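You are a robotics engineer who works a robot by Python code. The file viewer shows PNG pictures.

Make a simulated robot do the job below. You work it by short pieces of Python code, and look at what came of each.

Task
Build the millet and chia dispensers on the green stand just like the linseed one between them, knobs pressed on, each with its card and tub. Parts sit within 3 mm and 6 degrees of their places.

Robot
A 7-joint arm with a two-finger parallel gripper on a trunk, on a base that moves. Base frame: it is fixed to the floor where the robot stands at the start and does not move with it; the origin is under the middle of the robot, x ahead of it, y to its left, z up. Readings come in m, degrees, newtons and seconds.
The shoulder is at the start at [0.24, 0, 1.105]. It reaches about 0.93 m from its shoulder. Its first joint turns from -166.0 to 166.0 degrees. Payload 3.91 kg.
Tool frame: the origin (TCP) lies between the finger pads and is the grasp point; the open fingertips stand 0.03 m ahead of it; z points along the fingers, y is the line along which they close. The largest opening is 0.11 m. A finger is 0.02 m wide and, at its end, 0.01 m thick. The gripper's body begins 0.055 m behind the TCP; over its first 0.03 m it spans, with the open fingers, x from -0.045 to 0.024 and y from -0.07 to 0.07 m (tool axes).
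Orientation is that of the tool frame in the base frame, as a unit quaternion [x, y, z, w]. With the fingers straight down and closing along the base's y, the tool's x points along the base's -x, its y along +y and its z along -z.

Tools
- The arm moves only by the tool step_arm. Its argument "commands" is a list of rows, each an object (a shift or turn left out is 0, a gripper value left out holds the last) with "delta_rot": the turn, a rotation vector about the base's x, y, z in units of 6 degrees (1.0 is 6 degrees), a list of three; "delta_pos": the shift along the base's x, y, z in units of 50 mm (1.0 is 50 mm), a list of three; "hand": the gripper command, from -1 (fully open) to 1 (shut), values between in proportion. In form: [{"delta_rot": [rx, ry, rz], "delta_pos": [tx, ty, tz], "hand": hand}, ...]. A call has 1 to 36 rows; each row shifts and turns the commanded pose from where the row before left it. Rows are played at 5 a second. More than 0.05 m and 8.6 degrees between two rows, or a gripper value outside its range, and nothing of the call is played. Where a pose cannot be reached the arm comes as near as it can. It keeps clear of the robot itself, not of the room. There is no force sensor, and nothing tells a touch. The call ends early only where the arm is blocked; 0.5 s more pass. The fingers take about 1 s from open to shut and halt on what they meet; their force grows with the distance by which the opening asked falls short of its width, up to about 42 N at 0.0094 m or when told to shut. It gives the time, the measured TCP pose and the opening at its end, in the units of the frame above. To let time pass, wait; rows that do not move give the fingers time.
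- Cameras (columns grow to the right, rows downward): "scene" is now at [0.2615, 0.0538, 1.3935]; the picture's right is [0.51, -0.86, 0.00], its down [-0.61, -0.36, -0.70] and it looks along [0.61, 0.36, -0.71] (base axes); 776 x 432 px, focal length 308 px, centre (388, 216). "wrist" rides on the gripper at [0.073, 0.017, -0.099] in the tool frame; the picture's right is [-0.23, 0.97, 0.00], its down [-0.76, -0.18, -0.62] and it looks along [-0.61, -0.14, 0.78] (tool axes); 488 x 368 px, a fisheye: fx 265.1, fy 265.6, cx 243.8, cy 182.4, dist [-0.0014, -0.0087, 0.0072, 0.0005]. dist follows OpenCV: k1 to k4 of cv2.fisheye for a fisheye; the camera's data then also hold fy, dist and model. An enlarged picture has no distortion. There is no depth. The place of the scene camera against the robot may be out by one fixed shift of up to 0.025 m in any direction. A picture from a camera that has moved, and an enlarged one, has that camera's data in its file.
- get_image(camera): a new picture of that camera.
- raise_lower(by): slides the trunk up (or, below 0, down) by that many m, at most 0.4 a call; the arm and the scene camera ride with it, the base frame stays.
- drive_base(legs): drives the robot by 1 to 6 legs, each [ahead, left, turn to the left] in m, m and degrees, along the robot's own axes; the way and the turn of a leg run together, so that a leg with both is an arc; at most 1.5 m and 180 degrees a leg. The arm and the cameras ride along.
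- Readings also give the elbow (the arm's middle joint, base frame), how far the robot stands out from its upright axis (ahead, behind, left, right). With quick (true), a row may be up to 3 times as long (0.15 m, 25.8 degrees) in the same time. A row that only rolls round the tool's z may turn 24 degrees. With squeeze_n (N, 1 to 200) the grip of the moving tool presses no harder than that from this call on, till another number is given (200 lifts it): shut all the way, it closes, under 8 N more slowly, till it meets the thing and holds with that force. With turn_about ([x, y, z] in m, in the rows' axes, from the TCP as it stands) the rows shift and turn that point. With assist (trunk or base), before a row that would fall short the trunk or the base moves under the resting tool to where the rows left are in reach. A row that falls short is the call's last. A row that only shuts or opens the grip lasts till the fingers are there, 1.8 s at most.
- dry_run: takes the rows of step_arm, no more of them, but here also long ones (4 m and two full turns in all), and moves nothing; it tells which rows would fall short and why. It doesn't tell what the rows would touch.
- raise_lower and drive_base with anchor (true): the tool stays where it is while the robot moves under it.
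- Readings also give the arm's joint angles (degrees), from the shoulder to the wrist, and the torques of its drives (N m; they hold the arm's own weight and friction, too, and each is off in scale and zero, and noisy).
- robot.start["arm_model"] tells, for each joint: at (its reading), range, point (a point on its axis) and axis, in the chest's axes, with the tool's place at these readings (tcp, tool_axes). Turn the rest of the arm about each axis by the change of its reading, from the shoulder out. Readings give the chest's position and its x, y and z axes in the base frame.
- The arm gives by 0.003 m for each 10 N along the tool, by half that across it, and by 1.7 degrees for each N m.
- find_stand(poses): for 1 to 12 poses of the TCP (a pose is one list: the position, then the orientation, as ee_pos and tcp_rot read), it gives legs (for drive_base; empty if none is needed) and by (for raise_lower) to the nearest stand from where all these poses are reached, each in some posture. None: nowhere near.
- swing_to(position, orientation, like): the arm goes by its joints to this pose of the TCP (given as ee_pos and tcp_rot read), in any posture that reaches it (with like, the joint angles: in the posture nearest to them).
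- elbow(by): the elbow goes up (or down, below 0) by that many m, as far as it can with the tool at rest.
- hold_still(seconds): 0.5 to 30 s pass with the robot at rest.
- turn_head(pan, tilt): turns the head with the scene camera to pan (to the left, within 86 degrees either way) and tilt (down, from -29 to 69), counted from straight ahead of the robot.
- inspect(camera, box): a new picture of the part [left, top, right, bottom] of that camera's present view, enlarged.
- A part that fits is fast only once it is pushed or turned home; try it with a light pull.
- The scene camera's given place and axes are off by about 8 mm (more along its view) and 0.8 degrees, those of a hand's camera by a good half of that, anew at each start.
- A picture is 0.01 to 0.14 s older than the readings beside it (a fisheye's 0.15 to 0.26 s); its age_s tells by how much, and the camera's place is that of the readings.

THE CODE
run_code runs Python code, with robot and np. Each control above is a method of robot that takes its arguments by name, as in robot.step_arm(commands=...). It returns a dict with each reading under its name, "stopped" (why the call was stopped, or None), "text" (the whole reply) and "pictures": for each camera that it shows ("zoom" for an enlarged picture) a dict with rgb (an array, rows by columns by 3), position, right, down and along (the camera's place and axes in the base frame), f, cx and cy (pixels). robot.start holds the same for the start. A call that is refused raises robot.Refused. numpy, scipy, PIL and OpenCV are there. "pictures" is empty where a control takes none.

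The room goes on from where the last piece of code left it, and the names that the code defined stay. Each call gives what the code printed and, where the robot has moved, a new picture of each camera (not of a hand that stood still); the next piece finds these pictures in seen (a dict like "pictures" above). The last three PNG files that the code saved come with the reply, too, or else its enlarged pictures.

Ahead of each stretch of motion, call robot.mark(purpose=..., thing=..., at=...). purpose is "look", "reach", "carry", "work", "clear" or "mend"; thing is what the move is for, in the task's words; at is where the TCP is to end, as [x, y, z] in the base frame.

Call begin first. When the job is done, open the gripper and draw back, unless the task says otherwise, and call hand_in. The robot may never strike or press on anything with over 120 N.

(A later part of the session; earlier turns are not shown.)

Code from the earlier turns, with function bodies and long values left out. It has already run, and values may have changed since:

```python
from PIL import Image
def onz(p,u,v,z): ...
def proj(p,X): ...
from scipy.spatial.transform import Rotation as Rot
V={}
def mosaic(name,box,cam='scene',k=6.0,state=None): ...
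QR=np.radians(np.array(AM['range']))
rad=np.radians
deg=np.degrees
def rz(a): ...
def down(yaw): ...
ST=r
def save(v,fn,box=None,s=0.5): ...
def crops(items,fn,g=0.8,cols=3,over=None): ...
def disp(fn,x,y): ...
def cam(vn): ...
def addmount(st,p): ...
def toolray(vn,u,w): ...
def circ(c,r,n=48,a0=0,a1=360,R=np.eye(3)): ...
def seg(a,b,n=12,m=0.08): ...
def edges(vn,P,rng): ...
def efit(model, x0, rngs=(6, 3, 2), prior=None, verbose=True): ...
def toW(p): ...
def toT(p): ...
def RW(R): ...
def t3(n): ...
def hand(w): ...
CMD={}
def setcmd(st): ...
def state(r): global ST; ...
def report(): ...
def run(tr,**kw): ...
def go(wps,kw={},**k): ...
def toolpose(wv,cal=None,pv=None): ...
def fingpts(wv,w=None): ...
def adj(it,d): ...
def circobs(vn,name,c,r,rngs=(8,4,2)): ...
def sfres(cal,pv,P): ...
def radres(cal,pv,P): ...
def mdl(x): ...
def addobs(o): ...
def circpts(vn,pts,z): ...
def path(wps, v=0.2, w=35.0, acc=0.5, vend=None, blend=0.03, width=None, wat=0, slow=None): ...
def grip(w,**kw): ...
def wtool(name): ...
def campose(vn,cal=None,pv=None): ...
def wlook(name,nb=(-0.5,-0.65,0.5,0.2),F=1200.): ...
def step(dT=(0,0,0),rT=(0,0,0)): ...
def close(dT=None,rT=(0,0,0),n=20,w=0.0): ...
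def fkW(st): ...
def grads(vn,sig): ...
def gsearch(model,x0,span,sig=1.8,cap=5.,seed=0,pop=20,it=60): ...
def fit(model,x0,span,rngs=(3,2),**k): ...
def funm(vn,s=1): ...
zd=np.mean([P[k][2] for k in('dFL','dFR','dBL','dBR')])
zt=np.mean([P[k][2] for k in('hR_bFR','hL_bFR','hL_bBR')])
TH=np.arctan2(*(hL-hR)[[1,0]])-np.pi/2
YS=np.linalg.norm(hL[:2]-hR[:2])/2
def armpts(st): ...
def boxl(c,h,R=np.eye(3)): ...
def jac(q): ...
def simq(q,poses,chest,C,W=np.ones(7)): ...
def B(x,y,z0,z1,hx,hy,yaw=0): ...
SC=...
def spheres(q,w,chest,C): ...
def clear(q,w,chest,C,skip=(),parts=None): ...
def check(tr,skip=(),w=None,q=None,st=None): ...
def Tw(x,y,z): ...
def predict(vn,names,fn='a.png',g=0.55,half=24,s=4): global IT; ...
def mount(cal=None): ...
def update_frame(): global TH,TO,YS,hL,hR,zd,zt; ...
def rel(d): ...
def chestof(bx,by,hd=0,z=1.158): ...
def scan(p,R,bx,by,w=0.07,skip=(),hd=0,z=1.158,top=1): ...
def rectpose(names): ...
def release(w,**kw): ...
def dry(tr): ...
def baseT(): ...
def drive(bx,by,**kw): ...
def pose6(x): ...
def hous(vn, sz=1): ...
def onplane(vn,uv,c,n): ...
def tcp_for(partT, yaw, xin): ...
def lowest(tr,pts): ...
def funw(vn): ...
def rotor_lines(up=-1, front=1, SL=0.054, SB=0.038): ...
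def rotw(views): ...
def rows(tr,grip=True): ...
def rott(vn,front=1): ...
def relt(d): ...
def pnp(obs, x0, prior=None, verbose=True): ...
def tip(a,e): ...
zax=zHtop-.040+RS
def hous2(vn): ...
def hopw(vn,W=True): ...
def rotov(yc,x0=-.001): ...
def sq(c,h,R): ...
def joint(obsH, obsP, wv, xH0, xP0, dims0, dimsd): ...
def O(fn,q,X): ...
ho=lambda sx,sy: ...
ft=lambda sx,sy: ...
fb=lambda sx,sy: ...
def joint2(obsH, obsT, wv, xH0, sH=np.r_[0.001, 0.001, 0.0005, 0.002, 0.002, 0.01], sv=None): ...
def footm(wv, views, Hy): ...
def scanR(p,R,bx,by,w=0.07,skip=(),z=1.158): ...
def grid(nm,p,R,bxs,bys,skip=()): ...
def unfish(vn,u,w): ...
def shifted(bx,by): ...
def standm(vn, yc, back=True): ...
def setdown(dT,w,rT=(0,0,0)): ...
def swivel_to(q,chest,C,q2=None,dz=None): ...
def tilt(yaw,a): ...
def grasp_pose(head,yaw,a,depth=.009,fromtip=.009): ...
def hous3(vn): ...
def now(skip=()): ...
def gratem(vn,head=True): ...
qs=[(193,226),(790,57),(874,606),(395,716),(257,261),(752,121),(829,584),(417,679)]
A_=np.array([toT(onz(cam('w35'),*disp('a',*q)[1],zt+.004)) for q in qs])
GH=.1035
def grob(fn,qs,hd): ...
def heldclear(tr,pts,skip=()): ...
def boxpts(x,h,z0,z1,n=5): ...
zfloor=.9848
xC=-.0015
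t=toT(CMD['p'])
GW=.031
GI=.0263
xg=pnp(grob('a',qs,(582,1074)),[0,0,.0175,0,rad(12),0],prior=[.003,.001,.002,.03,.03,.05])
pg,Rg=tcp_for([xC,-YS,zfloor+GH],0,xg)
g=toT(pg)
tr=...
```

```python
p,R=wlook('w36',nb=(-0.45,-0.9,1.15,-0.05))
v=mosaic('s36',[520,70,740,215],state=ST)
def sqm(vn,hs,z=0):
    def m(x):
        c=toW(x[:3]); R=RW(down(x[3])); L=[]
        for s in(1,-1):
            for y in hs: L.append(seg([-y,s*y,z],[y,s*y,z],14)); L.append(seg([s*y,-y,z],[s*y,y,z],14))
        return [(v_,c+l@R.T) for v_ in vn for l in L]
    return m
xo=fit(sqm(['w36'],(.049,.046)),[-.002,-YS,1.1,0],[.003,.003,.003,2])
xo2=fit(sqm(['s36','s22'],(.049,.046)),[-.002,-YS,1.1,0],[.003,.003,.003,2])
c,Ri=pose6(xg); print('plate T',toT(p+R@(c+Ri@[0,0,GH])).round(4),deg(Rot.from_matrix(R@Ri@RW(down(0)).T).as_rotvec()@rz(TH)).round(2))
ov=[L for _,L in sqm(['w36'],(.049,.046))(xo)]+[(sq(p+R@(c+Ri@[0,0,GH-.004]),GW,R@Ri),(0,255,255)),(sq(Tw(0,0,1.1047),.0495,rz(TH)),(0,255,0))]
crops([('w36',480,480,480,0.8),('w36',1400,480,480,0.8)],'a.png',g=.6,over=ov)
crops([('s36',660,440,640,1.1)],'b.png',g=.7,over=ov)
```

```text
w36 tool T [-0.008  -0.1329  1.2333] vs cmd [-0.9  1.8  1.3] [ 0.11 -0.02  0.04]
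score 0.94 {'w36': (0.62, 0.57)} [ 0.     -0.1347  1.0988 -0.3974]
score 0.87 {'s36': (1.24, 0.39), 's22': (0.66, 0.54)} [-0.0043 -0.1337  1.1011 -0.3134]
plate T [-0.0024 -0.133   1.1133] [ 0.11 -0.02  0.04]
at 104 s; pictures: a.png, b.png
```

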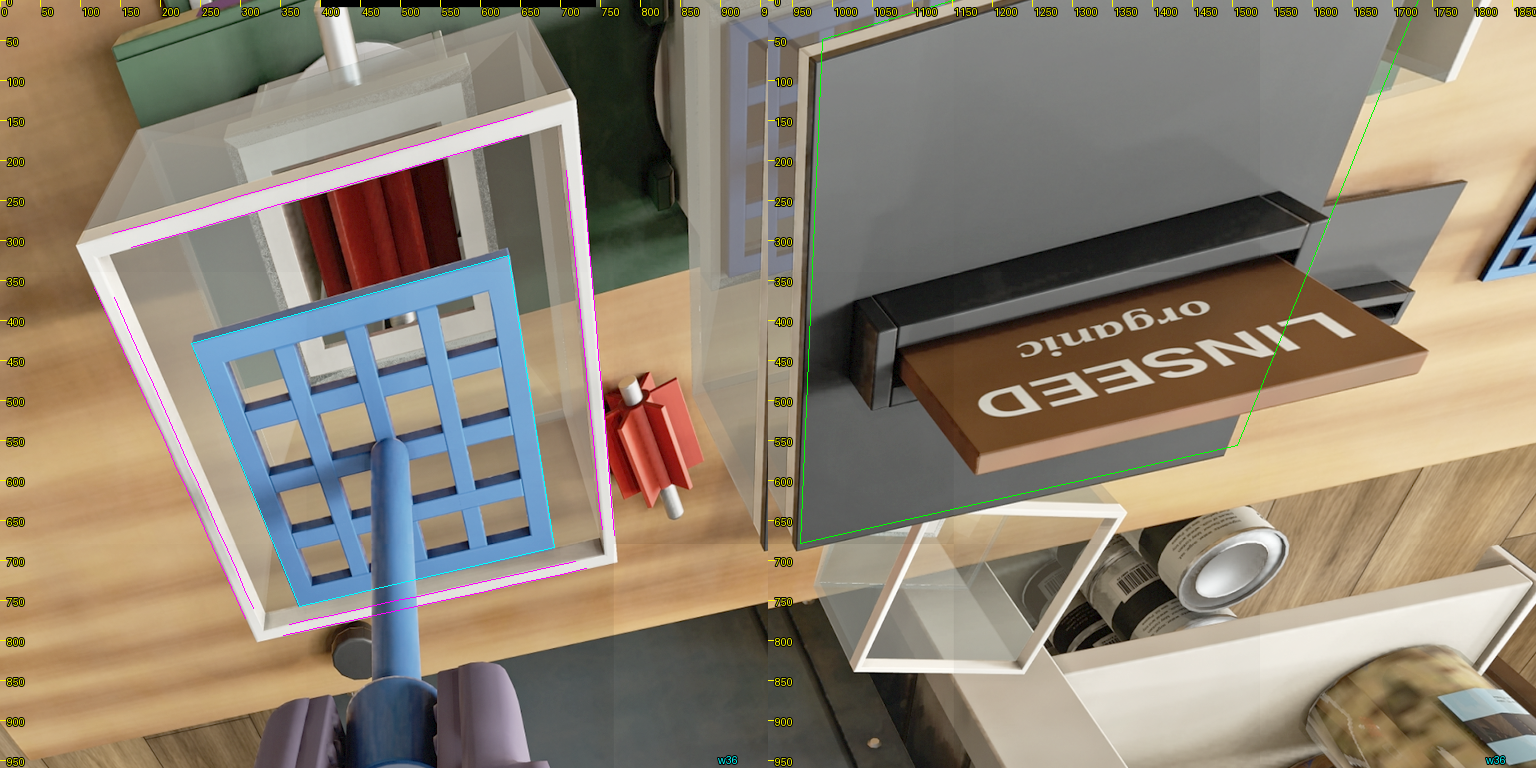

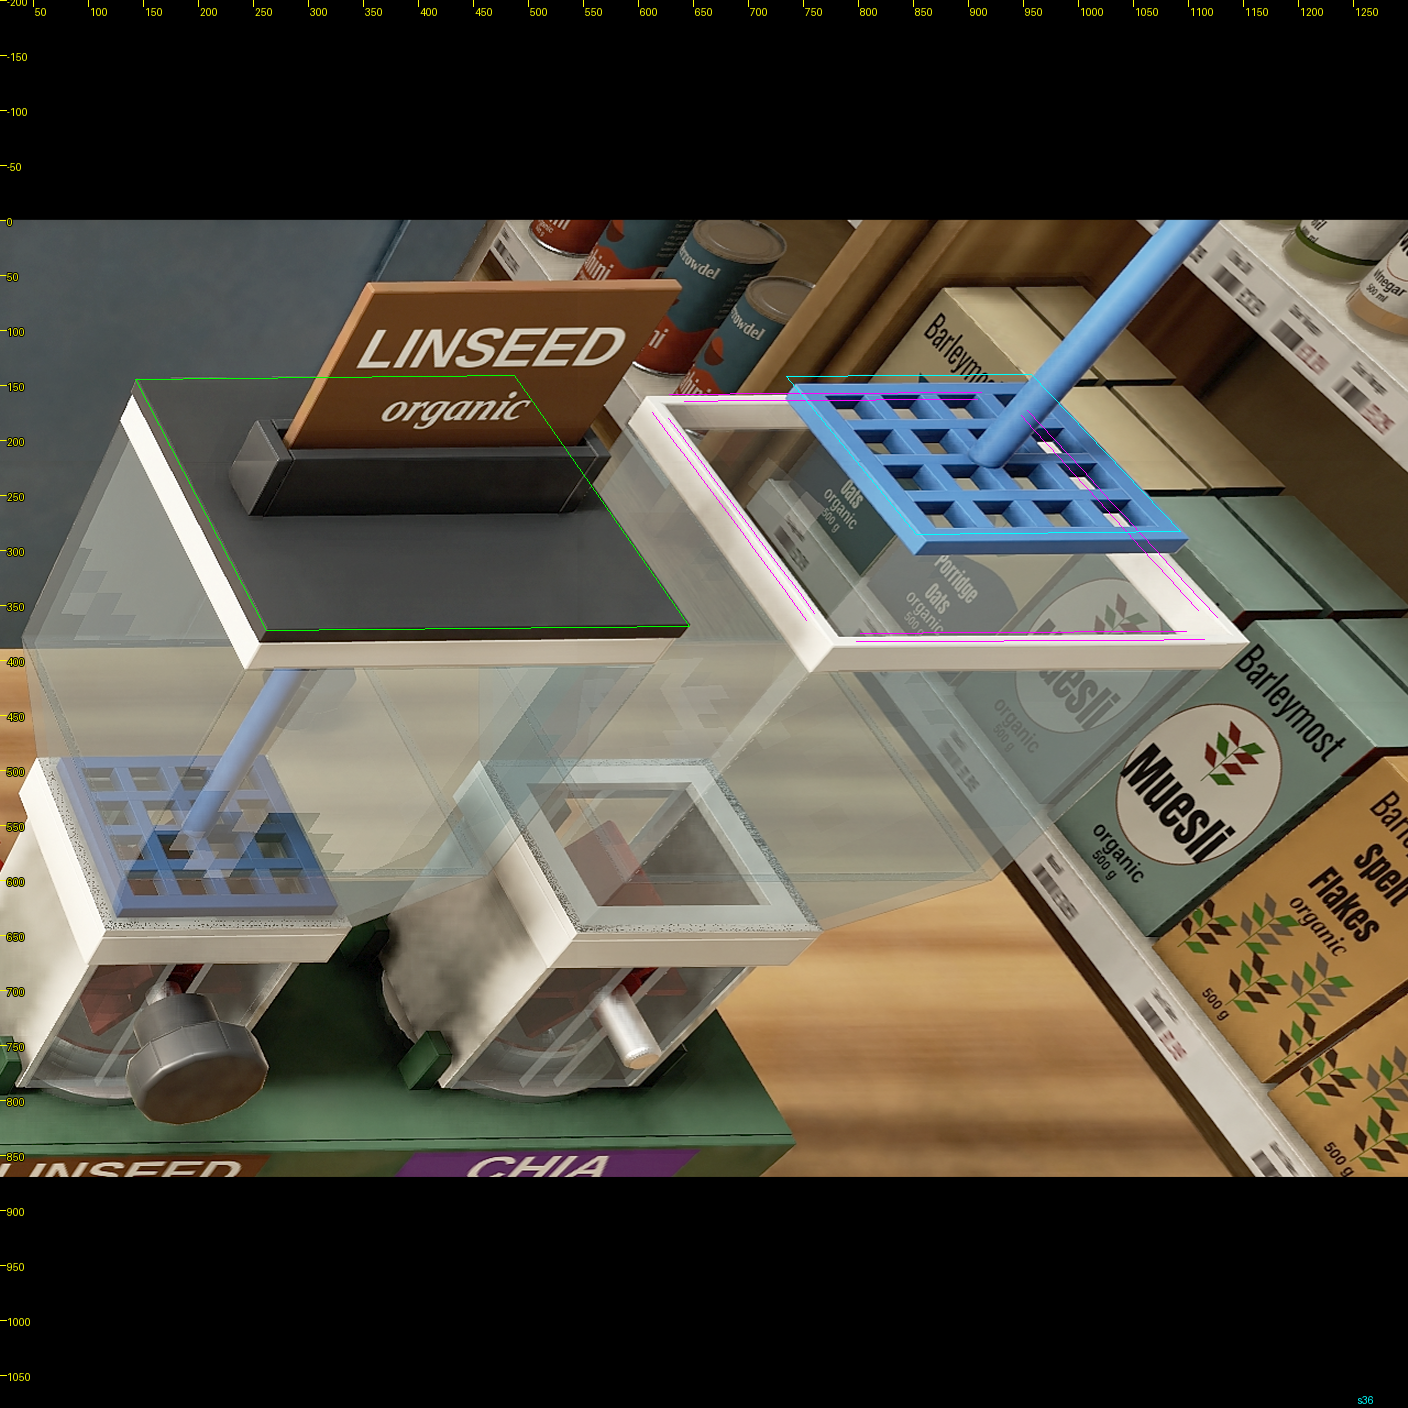

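```python
v=V['s22']
crops([('s22',250,690,170,4.4),('s22',665,690,170,4.4)],'a.png',g=.6)
```

```text
at 104 s; pictures: none, as the robot has not moved
```

```python
crops([('s22',265,710,175,4),('s22',665,710,175,4)],'b.png',g=.6)
print(Image.open('a.png').size,Image.open('b.png').size)
```

```text
(2992, 1496) (2800, 1400)
at 104 s; pictures: none, as the robot has not moved
```

```python
crops([('s22',265,710,160,2.4),('s22',665,710,160,2.4)],'b.png',g=.6)
```

```text
at 104 s; pictures: b.png
```

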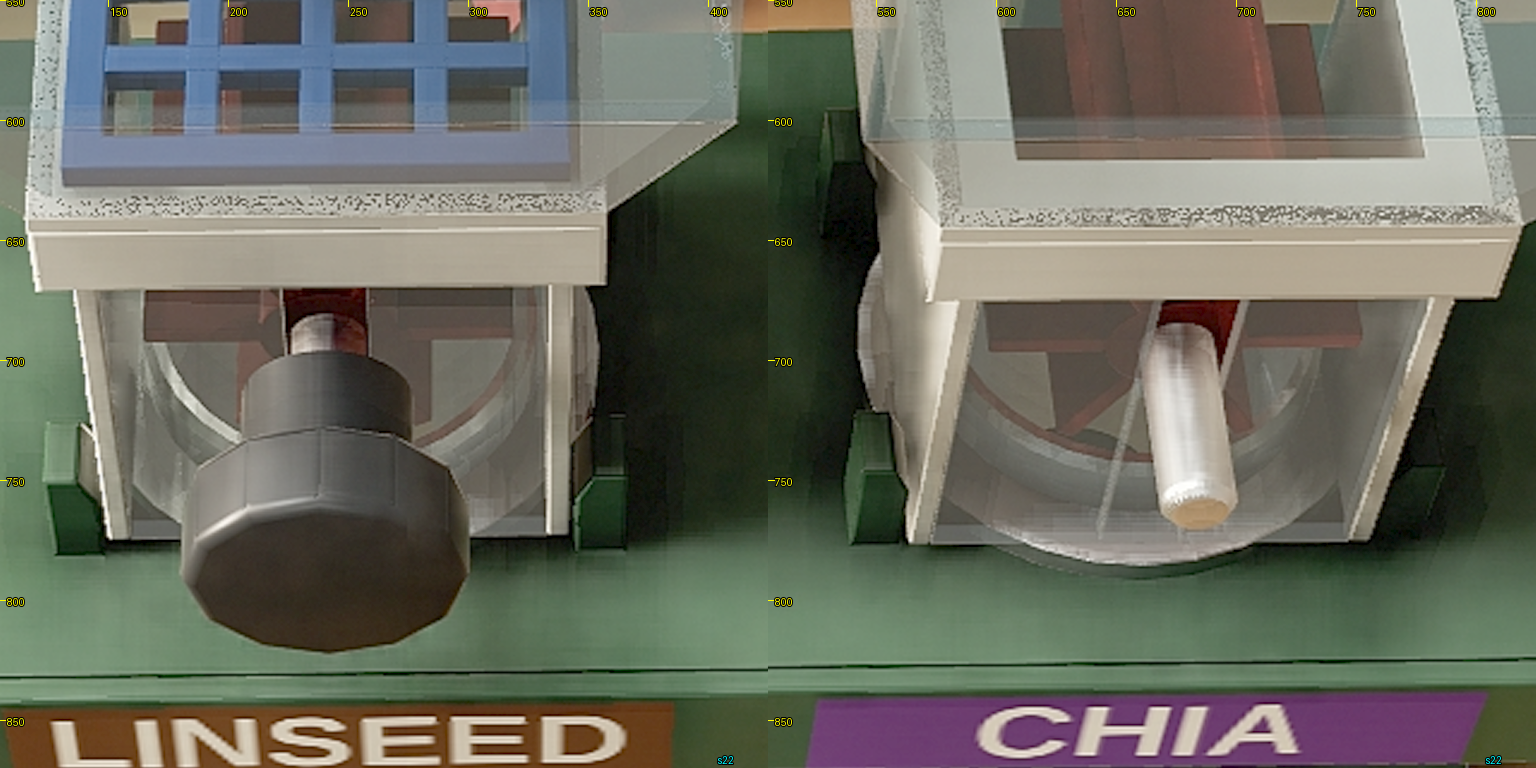

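```python
def bp(fn,q,z): vn,uv=disp(fn,*q); return toT(onz(cam(vn),*uv,z))[:2].round(4).tolist()
print('pegs',[bp('b',q,zd) for q in[(56,555),(104,554),(577,549),(626,548),(851,544),(897,544)]])
print('seam',[bp('b',q,zd) for q in[(0,677),(700,669),(1200,662)]])
print('housing',[bp('b',q,zd+.003) for q in[(108,539),(568,535),(908,544),(1369,541)]])
print('flange front',bp('b',(1140,578),zd),bp('b',(1140,566),zd+.003),'side',bp('b',(858,330),zd+.003),bp('b',(599,360),zd+.003))
print('foot',[bp('b',q,.9705) for q in[(36,291),(606,284),(930,301),(1498,297)]])
print('vane front tips',[bp('b',q,zax-.0015) for q in[(144,341),(538,337),(988,351),(1361,347)]])
```

```text
pegs [[-0.0308, 0.0386], [-0.0307, 0.0321], [-0.0307, -0.0326], [-0.0307, -0.0393], [-0.0307, -0.0963], [-0.0308, -0.1026]]
seam [[-0.0501, 0.0452], [-0.05, -0.0487], [-0.0501, -0.1417]]
housing [[-0.0302, 0.0313], [-0.0304, -0.0313], [-0.0327, -0.1036], [-0.0331, -0.1664]]
flange front [-0.0367, -0.1352] [-0.0367, -0.1348] side [0.003, -0.0997] [-0.0014, -0.0362]
foot [[-0.0351, 0.0351], [-0.0349, -0.0354], [-0.0383, -0.099], [-0.0386, -0.1691]]
vane front tips [[-0.0238, 0.024], [-0.0238, -0.0272], [-0.0271, -0.1105], [-0.027, -0.159]]
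at 104 s; pictures: none, as the robot has not moved
```

```python
tr=path([(rel([.0022,-.0016,-.02]),None),(rel([.0022,-.0016,-.122]),None)],v=.1,acc=.25,blend=.01,slow=(.008,.03)); Q=check(tr,w=.015,skip=('hopC',))
r=run(tr)
p,R=wlook('w37',nb=(-0.6,-0.85,0.5,0.1))
v=mosaic('s37',[520,70,740,215],state=ST)
xo=fit(sqm(['w37'],(.049,.046)),[-.002,-YS,1.1,0],[.004,.003,.003,2])
c,Ri=pose6(xg); print('plate T',toT(p+R@(c+Ri@[0,0,GH])).round(4))
ov=[L for _,L in sqm(['w37'],(.049,.046))(xo)]+[(sq(p+R@(c+Ri@[0,0,GH-.004]),GW,R@Ri),(0,255,255)),(sq(toW(xo[:3]-[0,0,.1154]),.0352,rz(TH)),(0,255,0))]
crops([('w37',660,560,560,0.9)],'a.png',g=.6,over=ov)
crops([('s37',560,570,170,3)],'b.png',g=.7)
```

```text
9 rows; clear {'finger': (0.064, 'finger', 'lin', 7), 'hand': (0.031, 'body', 'linC', 8), 'arm': (0.088, 'flange', 'linC', 8)} 
 q end [ 86.  96. -74.  73.  94. -95. -12.] limit margin [ 78.  18.  73.  59.  66.  11. 157.]
t 106.6 stop None T [-0.005  -0.1352  1.1093] err mm [-0.1  1.1 -0.7] deg [ 0.06 -0.07 -0.08] w 0.0146 
 q [85.8, 96.4, -74.6, 73.5, 94.6, -94.9, -11.6] tau [-0.72, 18.83, 8.77, -0.09, -0.08, 0.32, 0.07] elbowT [-0.377 -0.028  1.206] chest z 1.1572
w37 tool T [-0.0059 -0.1338  1.1104] vs cmd [-1.   2.5  0.4] [ 0.19 -0.01  0.06]
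score 0.72 {'w37': (0.29, 0.62)} [-0.0027 -0.1329  1.1002 -0.33  ]
plate T [-0.0002 -0.1337  0.9904]
at 107 s; pictures: scene, wrist, a.png, b.png
```

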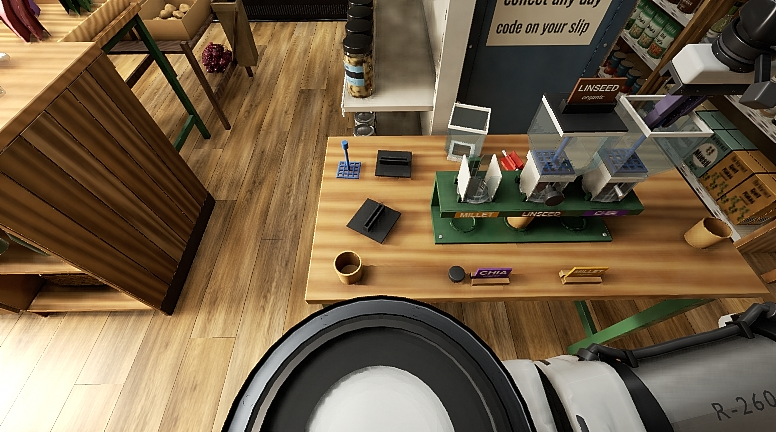

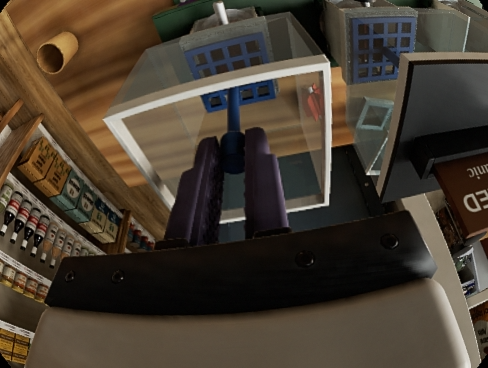

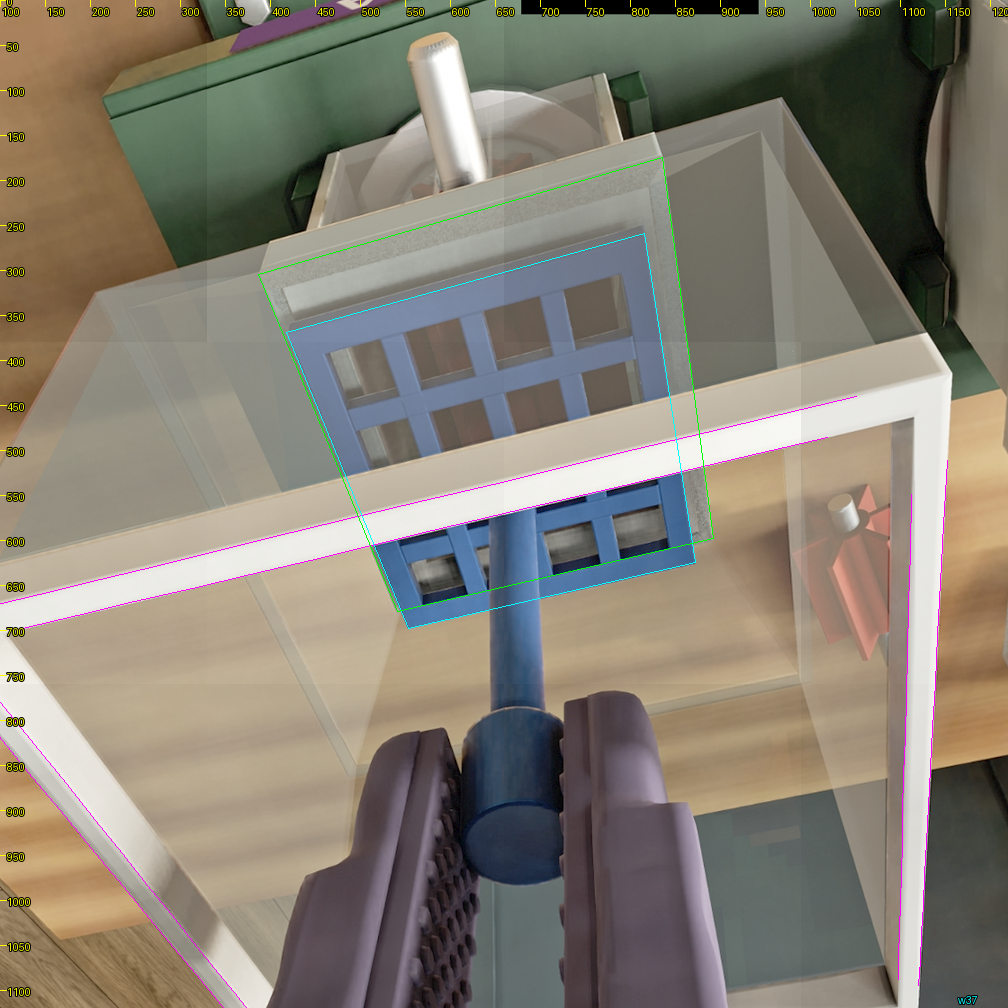

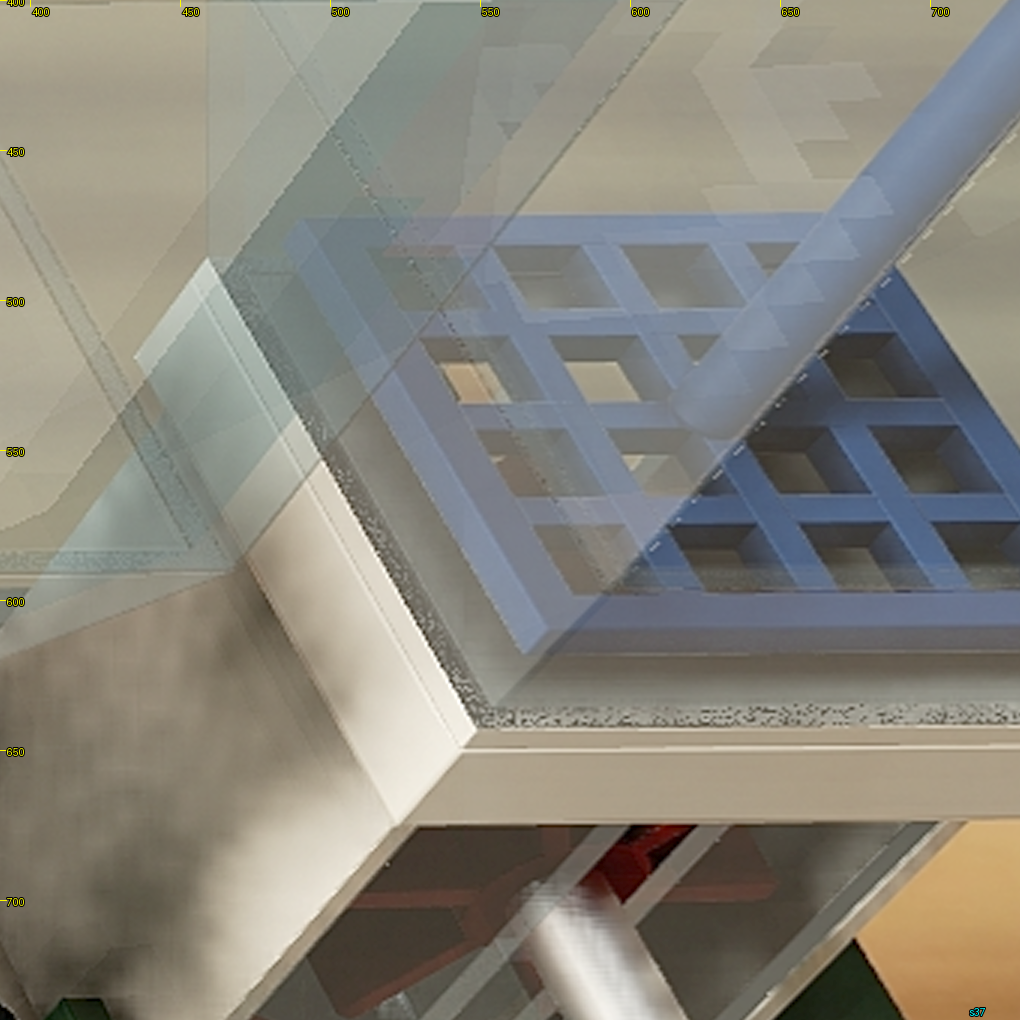

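```python
r=go([(rel([-.0016,.0006,-.0048]),None)],v=.015,acc=.1)
robot.mark(purpose='clear',thing='grate',at=list(rel([0,0,.06])))
release(.034); report()
p,R=wlook('w38',nb=(-0.6,-0.85,0.5,0.1))
xo=fit(sqm(['w38'],(.049,.046)),[-.002,-YS,1.1,0],[.004,.003,.003,2])
xq=fit(sqm(['w38'],(GW,GI)),[*xo[:2],xo[2]-.1114,0],[.003,.003,.001,2])
crops([('w38',660,560,560,0.8)],'a.png',g=.6,over=[L for _,L in sqm(['w38'],(GW,GI))(xq)])
```

```text
t 107.2 stop None T [-0.0075 -0.1338  1.1047] err mm [-1.   1.9 -0.5] deg [ 0.06 -0.07 -0.08] w 0.0146 
 q [86.3, 96.0, -74.6, 74.2, 94.3, -94.7, -11.4] tau [-1.04, 18.88, 8.77, -0.19, 0.0, 0.3, -0.04] elbowT [-0.382 -0.029  1.204] chest z 1.1572
t 108.0 stop None T [-0.0075 -0.1338  1.1047] err mm [-1.   1.9 -0.5] deg [ 0.06 -0.07 -0.08] w 0.0339 
 q [86.3, 96.0, -74.6, 74.2, 94.3, -94.7, -11.4] tau [-1.52, 19.05, 9.15, -0.44, 0.04, 0.3, -0.03] elbowT [-0.382 -0.029  1.204] chest z 1.1572
w38 tool T [-0.0071 -0.1351  1.1052] vs cmd [-0.6  0.6 -0. ] [ 0.03 -0.06 -0.03]
score 0.67 {'w38': (0.44, 0.57)} [-0.0017 -0.1341  1.1016 -0.3225]
score 0.65 {'w38': (0.92, 0.52)} [-0.0012 -0.1354  0.9887 -0.2707]
at 108 s; pictures: scene, wrist, a.png
```

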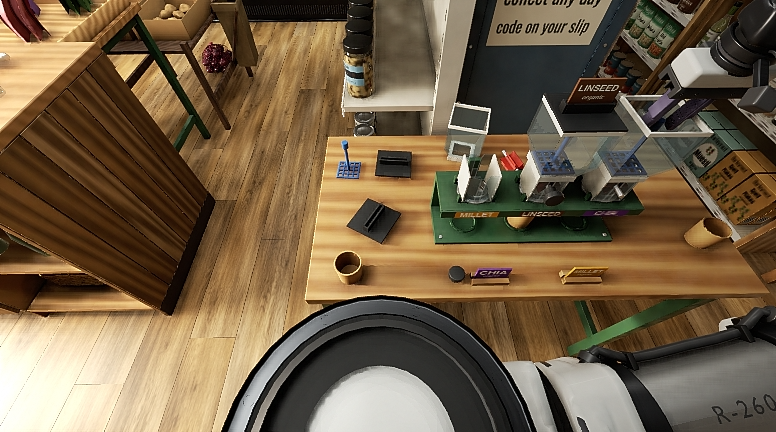

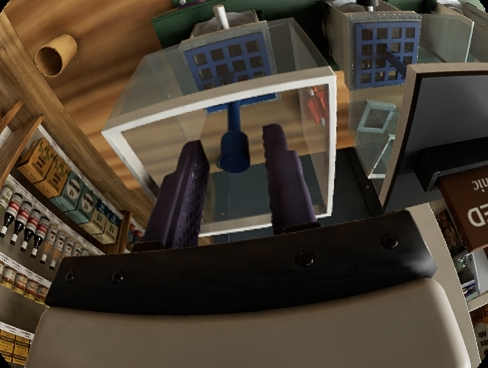

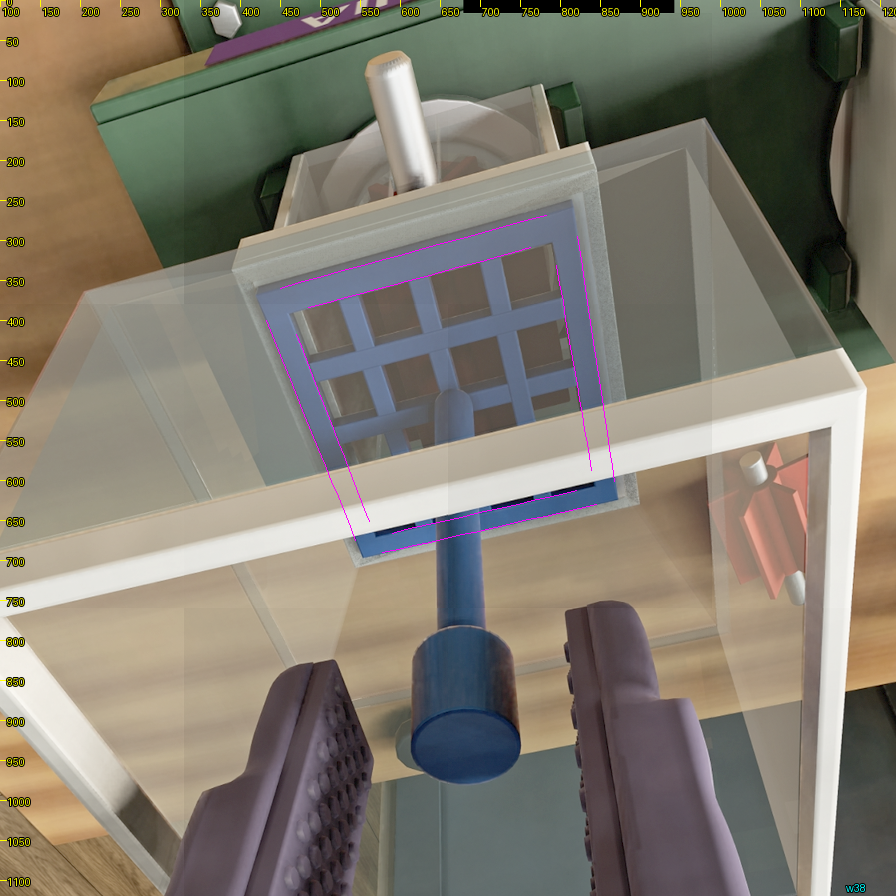

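```python
for k,(c,h,R) in SC.items(): print(k,c.round(3),h.round(3),round(float(deg(np.arctan2(R[1,0],R[0,0]))),1))
```

```text
table [0.07  0.    0.762] [0.265 0.5   0.02 ] 0.0
plate [-0.01   0.     0.787] [0.075 0.212 0.005] 0.0
deck [0.003 0.    0.895] [0.058 0.212 0.01 ] 0.0
wall [0.055 0.    0.843] [0.008 0.212 0.062] 0.0
postL [0.043 0.134 0.932] [0.005 0.012 0.027] 0.0
postR [ 0.043 -0.134  0.932] [0.005 0.012 0.027] 0.0
linH [0.    0.    0.953] [0.036 0.036 0.047] 0.0
linK [-0.05   0.     0.949] [0.018 0.018 0.019] 0.0
lin [0.    0.    1.054] [0.05  0.05  0.053] 0.0
linC [0.003 0.    1.135] [0.008 0.04  0.028] 0.0
hop1 [0.241 0.1   0.847] [0.05  0.05  0.066] -16.0
grate1 [0.181 0.422 0.834] [0.008 0.008 0.052] 0.0
lid1 [0.197 0.297 0.798] [0.05  0.05  0.016] 0.0
lid2 [0.007 0.348 0.798] [0.05  0.05  0.016] -30.0
knob1 [-0.143  0.172  0.795] [0.018 0.018 0.013] 0.0
knob2 [ 0.28  -0.223  0.795] [0.018 0.018 0.013] 0.0
tubL [-0.134  0.397  0.813] [0.03  0.03  0.031] 0.0
tubR [-0.057 -0.414  0.813] [0.03  0.03  0.031] 0.0
cardC [-0.147  0.101  0.808] [0.014 0.04  0.027] 0.0
cardM [-0.147 -0.099  0.808] [0.014 0.04  0.027] 0.0
rot2 [ 0.18  -0.028  0.804] [0.04  0.03  0.023] 15.0
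houC [ 0.    -0.135  0.942] [0.032 0.032 0.039] 0.0
hopC [-0.001 -0.135  1.044] [0.049 0.049 0.059] 0.0
houM [0.    0.135 0.942] [0.032 0.032 0.039] 0.0
at 108 s; pictures: none, as the robot has not moved
```

```python
print([ (k,V[k]['rgb'].shape[:2]) for k in V if not k.endswith('t')])
print(baseT(),now()); report()
Image.fromarray(robot.get_image(camera='scene')['pictures']['scene']['rgb']).resize((1552,864),Image.LANCZOS).save('a.png')
save(V['s25'],'b.png',s=1500/V['s25']['rgb'].shape[1])
```

```text
[('s0', (1860, 2820)), ('s1', (1560, 3936)), ('w1', (1500, 2519)), ('w2', (1320, 2220)), ('s2', (1200, 1560)), ('w3', (1500, 2580)), ('s3', (840, 1440)), ('w4', (720, 768)), ('w5', (720, 768)), ('w6', (1440, 2460)), ('s6', (840, 840)), ('w7', (1200, 1440)), ('w8', (1440, 2160)), ('s8', (1500, 3120)), ('w9', (983, 1140)), ('w10', (1200, 2340)), ('w11', (983, 1140)), ('w12', (900, 840)), ('w13', (900, 840)), ('w14', (900, 720)), ('w15', (1260, 1860)), ('w16', (1020, 1080)), ('w17', (1080, 2220)), ('s17', (570, 870)), ('w18', (1224, 1524)), ('w19', (1050, 1200)), ('s19', (900, 1050)), ('w20', (900, 825)), ('s20', (480, 540)), ('w21', (900, 825)), ('s21', (900, 1050)), ('w22', (720, 1320)), ('s22', (900, 1050)), ('w23', (720, 720)), ('w24', (720, 720)), ('s25', (1290, 2700)), ('w25', (1320, 2220)), ('w26', (1320, 2760)), ('w27', (1020, 1080)), ('w28', (1380, 2819)), ('w29', (983, 1140)), ('w30', (1044, 1140)), ('w31', (983, 1140)), ('w32', (1080, 1020)), ('w33', (1200, 1740)), ('w34', (959, 720)), ('w35', (959, 720)), ('w36', (1020, 1919)), ('s36', (870, 1320)), ('w37', (1140, 1320)), ('s37', (870, 1320)), ('w38', (1140, 1320))]
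[-0.66851167  0.33411987 -1.0859355 ] {'finger': (-0.026, 'finger', 'hopC'), 'hand': (0.028, 'body', 'linC'), 'arm': (0.084, 'flange', 'linC')}
t 108.0 stop None T [-0.0075 -0.1338  1.1047] err mm [-1.   1.9 -0.5] deg [ 0.06 -0.07 -0.08] w 0.0339 
 q [86.3, 96.0, -74.6, 74.2, 94.3, -94.7, -11.4] tau [-1.52, 19.05, 9.15, -0.44, 0.04, 0.3, -0.03] elbowT [-0.382 -0.029  1.204] chest z 1.1572
at 108 s; pictures: a.png, b.png
```

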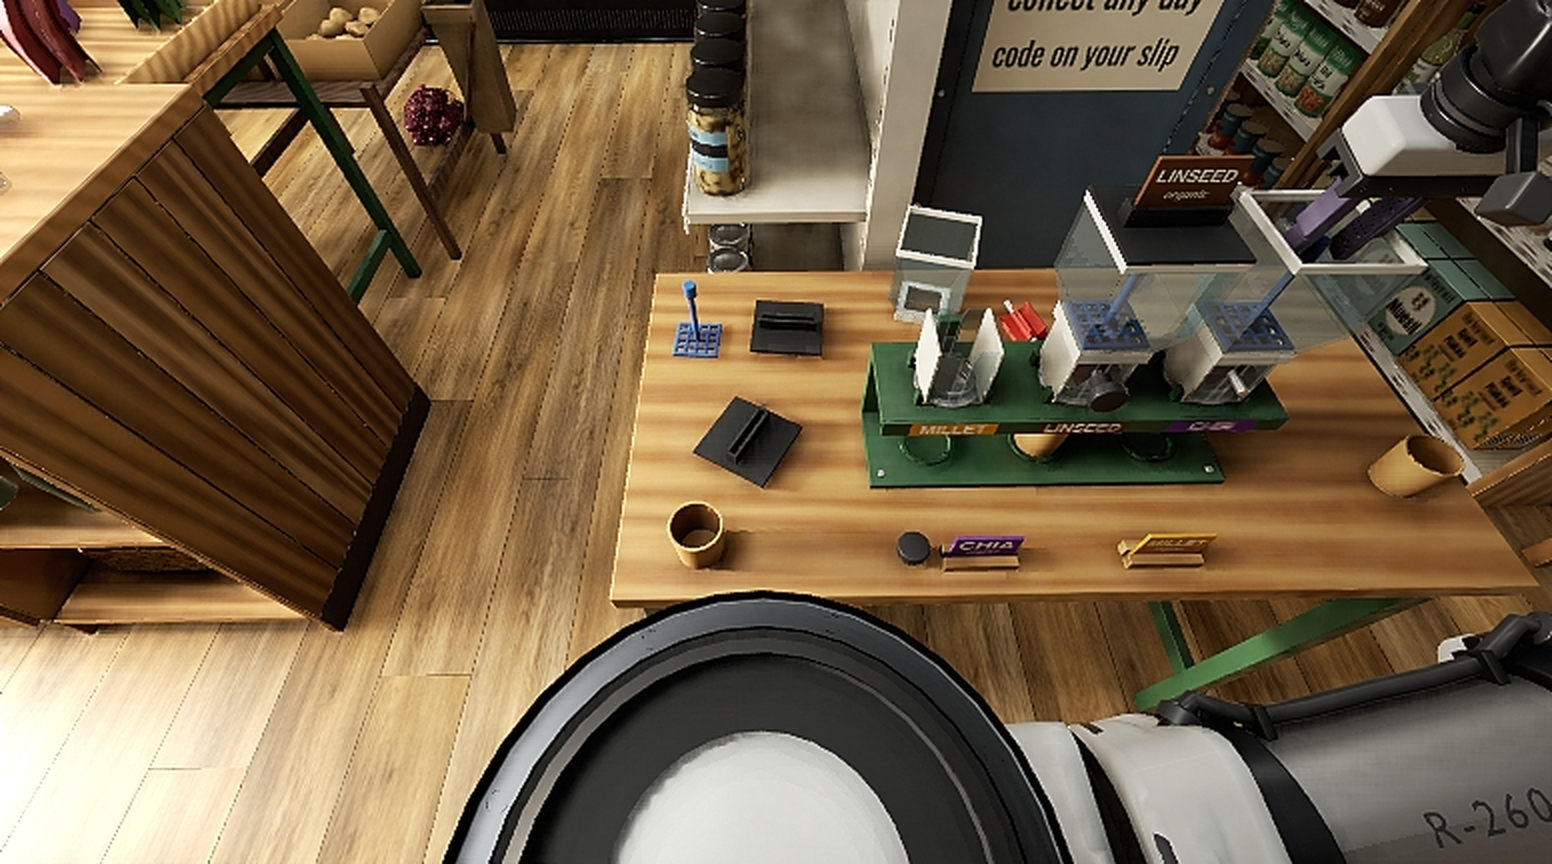

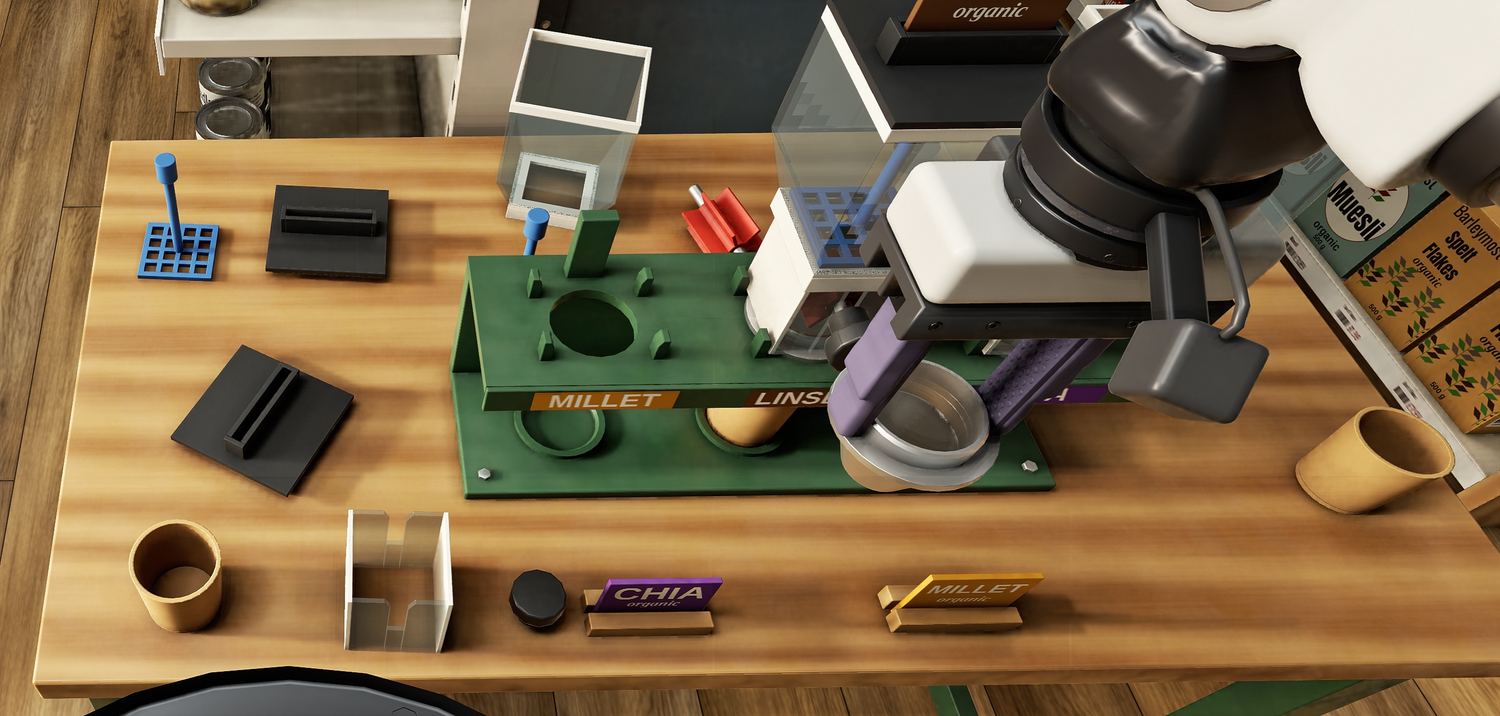

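```python
v=mosaic('s39',(300,65,750,305),state=ST)
save(v,'a.png',s=1600/v['rgb'].shape[1])
print(deg(QR).round(0))
def uv(vn,pT): return proj(cam(vn),toW(np.array(pT,float)))[0]
its=[]
for vn in ['s39','s25','w33','w15','s8','s1']:
    u=uv(vn,(0.18,-0.028,0.80)); H,W_=V[vn]['rgb'].shape[:2]; print(vn,u.round(0),(H,W_))
    if 0<u[0]<W_ and 0<u[1]<H: its.append((vn,u[0],u[1],125,2))
crops(its,'b.png',0.8,3)
```

```text
[[-164.  164.]
 [ -66.  124.]
 [-147.  147.]
 [   2.  147.]
 [-164.  164.]
 [-115.  115.]
 [-172.  172.]]
s39 [1274.  595.] (1440, 2700)
s25 [1301.  417.] (1290, 2700)
w33 [704. 945.] (1200, 1740)
w15 [934. 773.] (1260, 1860)
s8 [1613.  534.] (1500, 3120)
s1 [1658.  522.] (1560, 3936)
at 108 s; pictures: a.png, b.png
```

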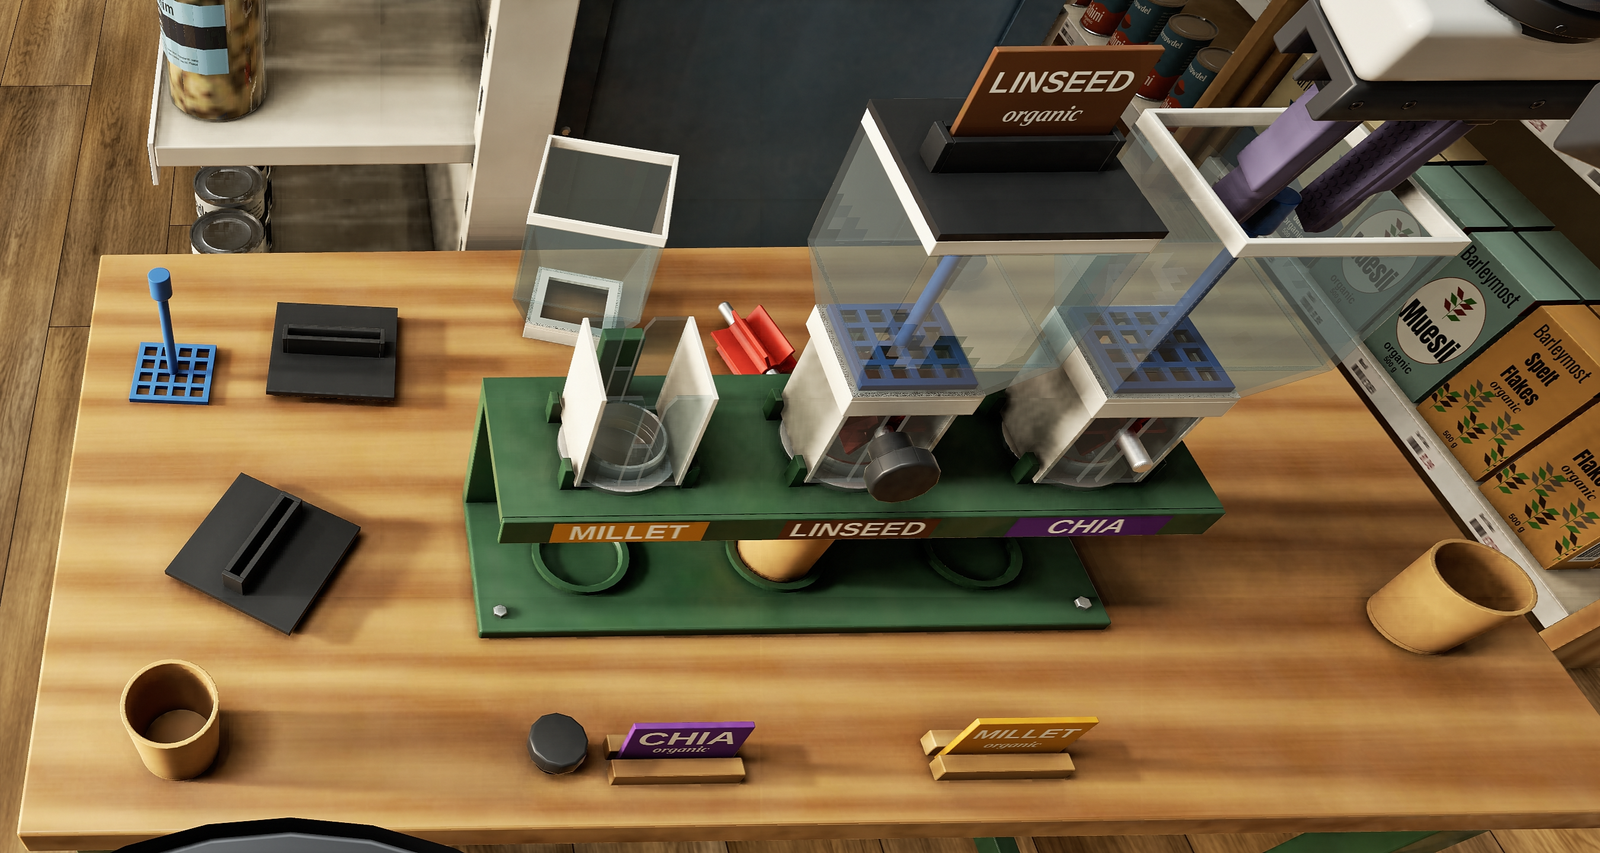

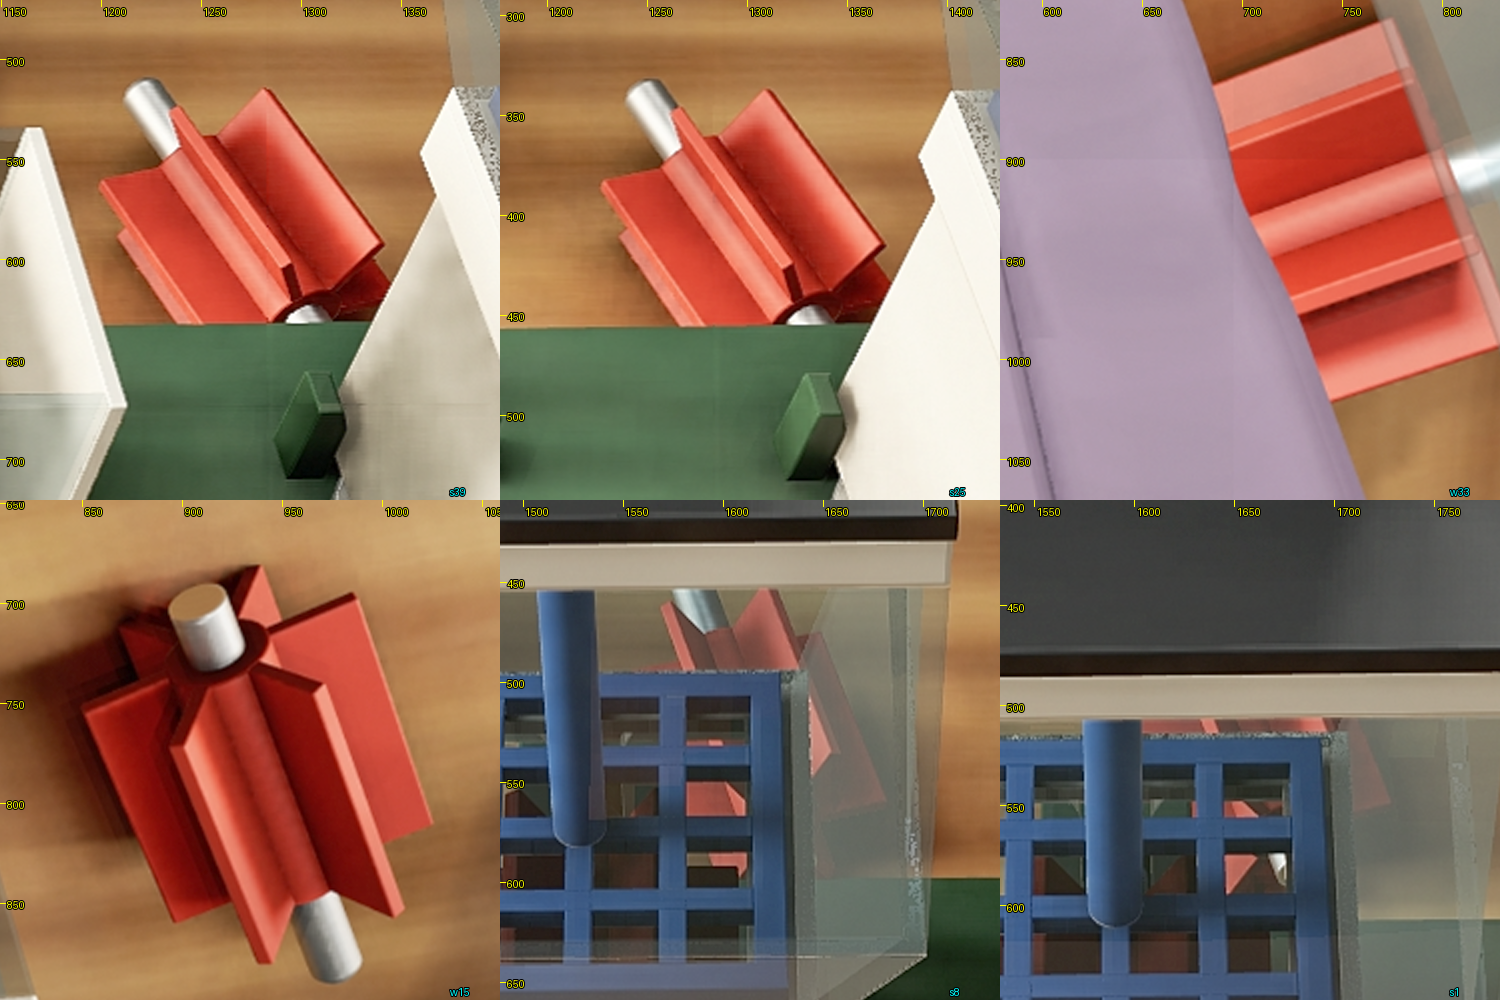

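```python
print(toT(cam('w15')['position']).round(3))
xr=np.array([0.18,-0.028,0.7996,12.])
def rotW(x): return toW(x[:3]),RW(down(x[3]))
c,R=rotW(xr)
for a in(90,30,-30,-90):
    for e in(1,-1): print(a,e,((proj(cam('w15'),c+R@tip(a,e))[0]-[934-125,773-125])*2+[0,500]).round(0),((proj(cam('s39'),c+R@tip(a,e))[0]-[1274-125,595-125])*2).round(0))
```

```text
[-0.076 -0.112  1.157]
90 1 [355. 581.] [203. 348.]
90 -1 [415. 811.] [106. 191.]
30 1 [318. 672.] [283. 275.]
30 -1 [382. 903.] [182. 116.]
-30 1 [172. 725.] [383. 257.]
-30 -1 [246. 949.] [278. 100.]
-90 1 [ 76. 686.] [399. 314.]
-90 -1 [153. 903.] [296. 158.]
at 108 s; pictures: none, as the robot has not moved
```

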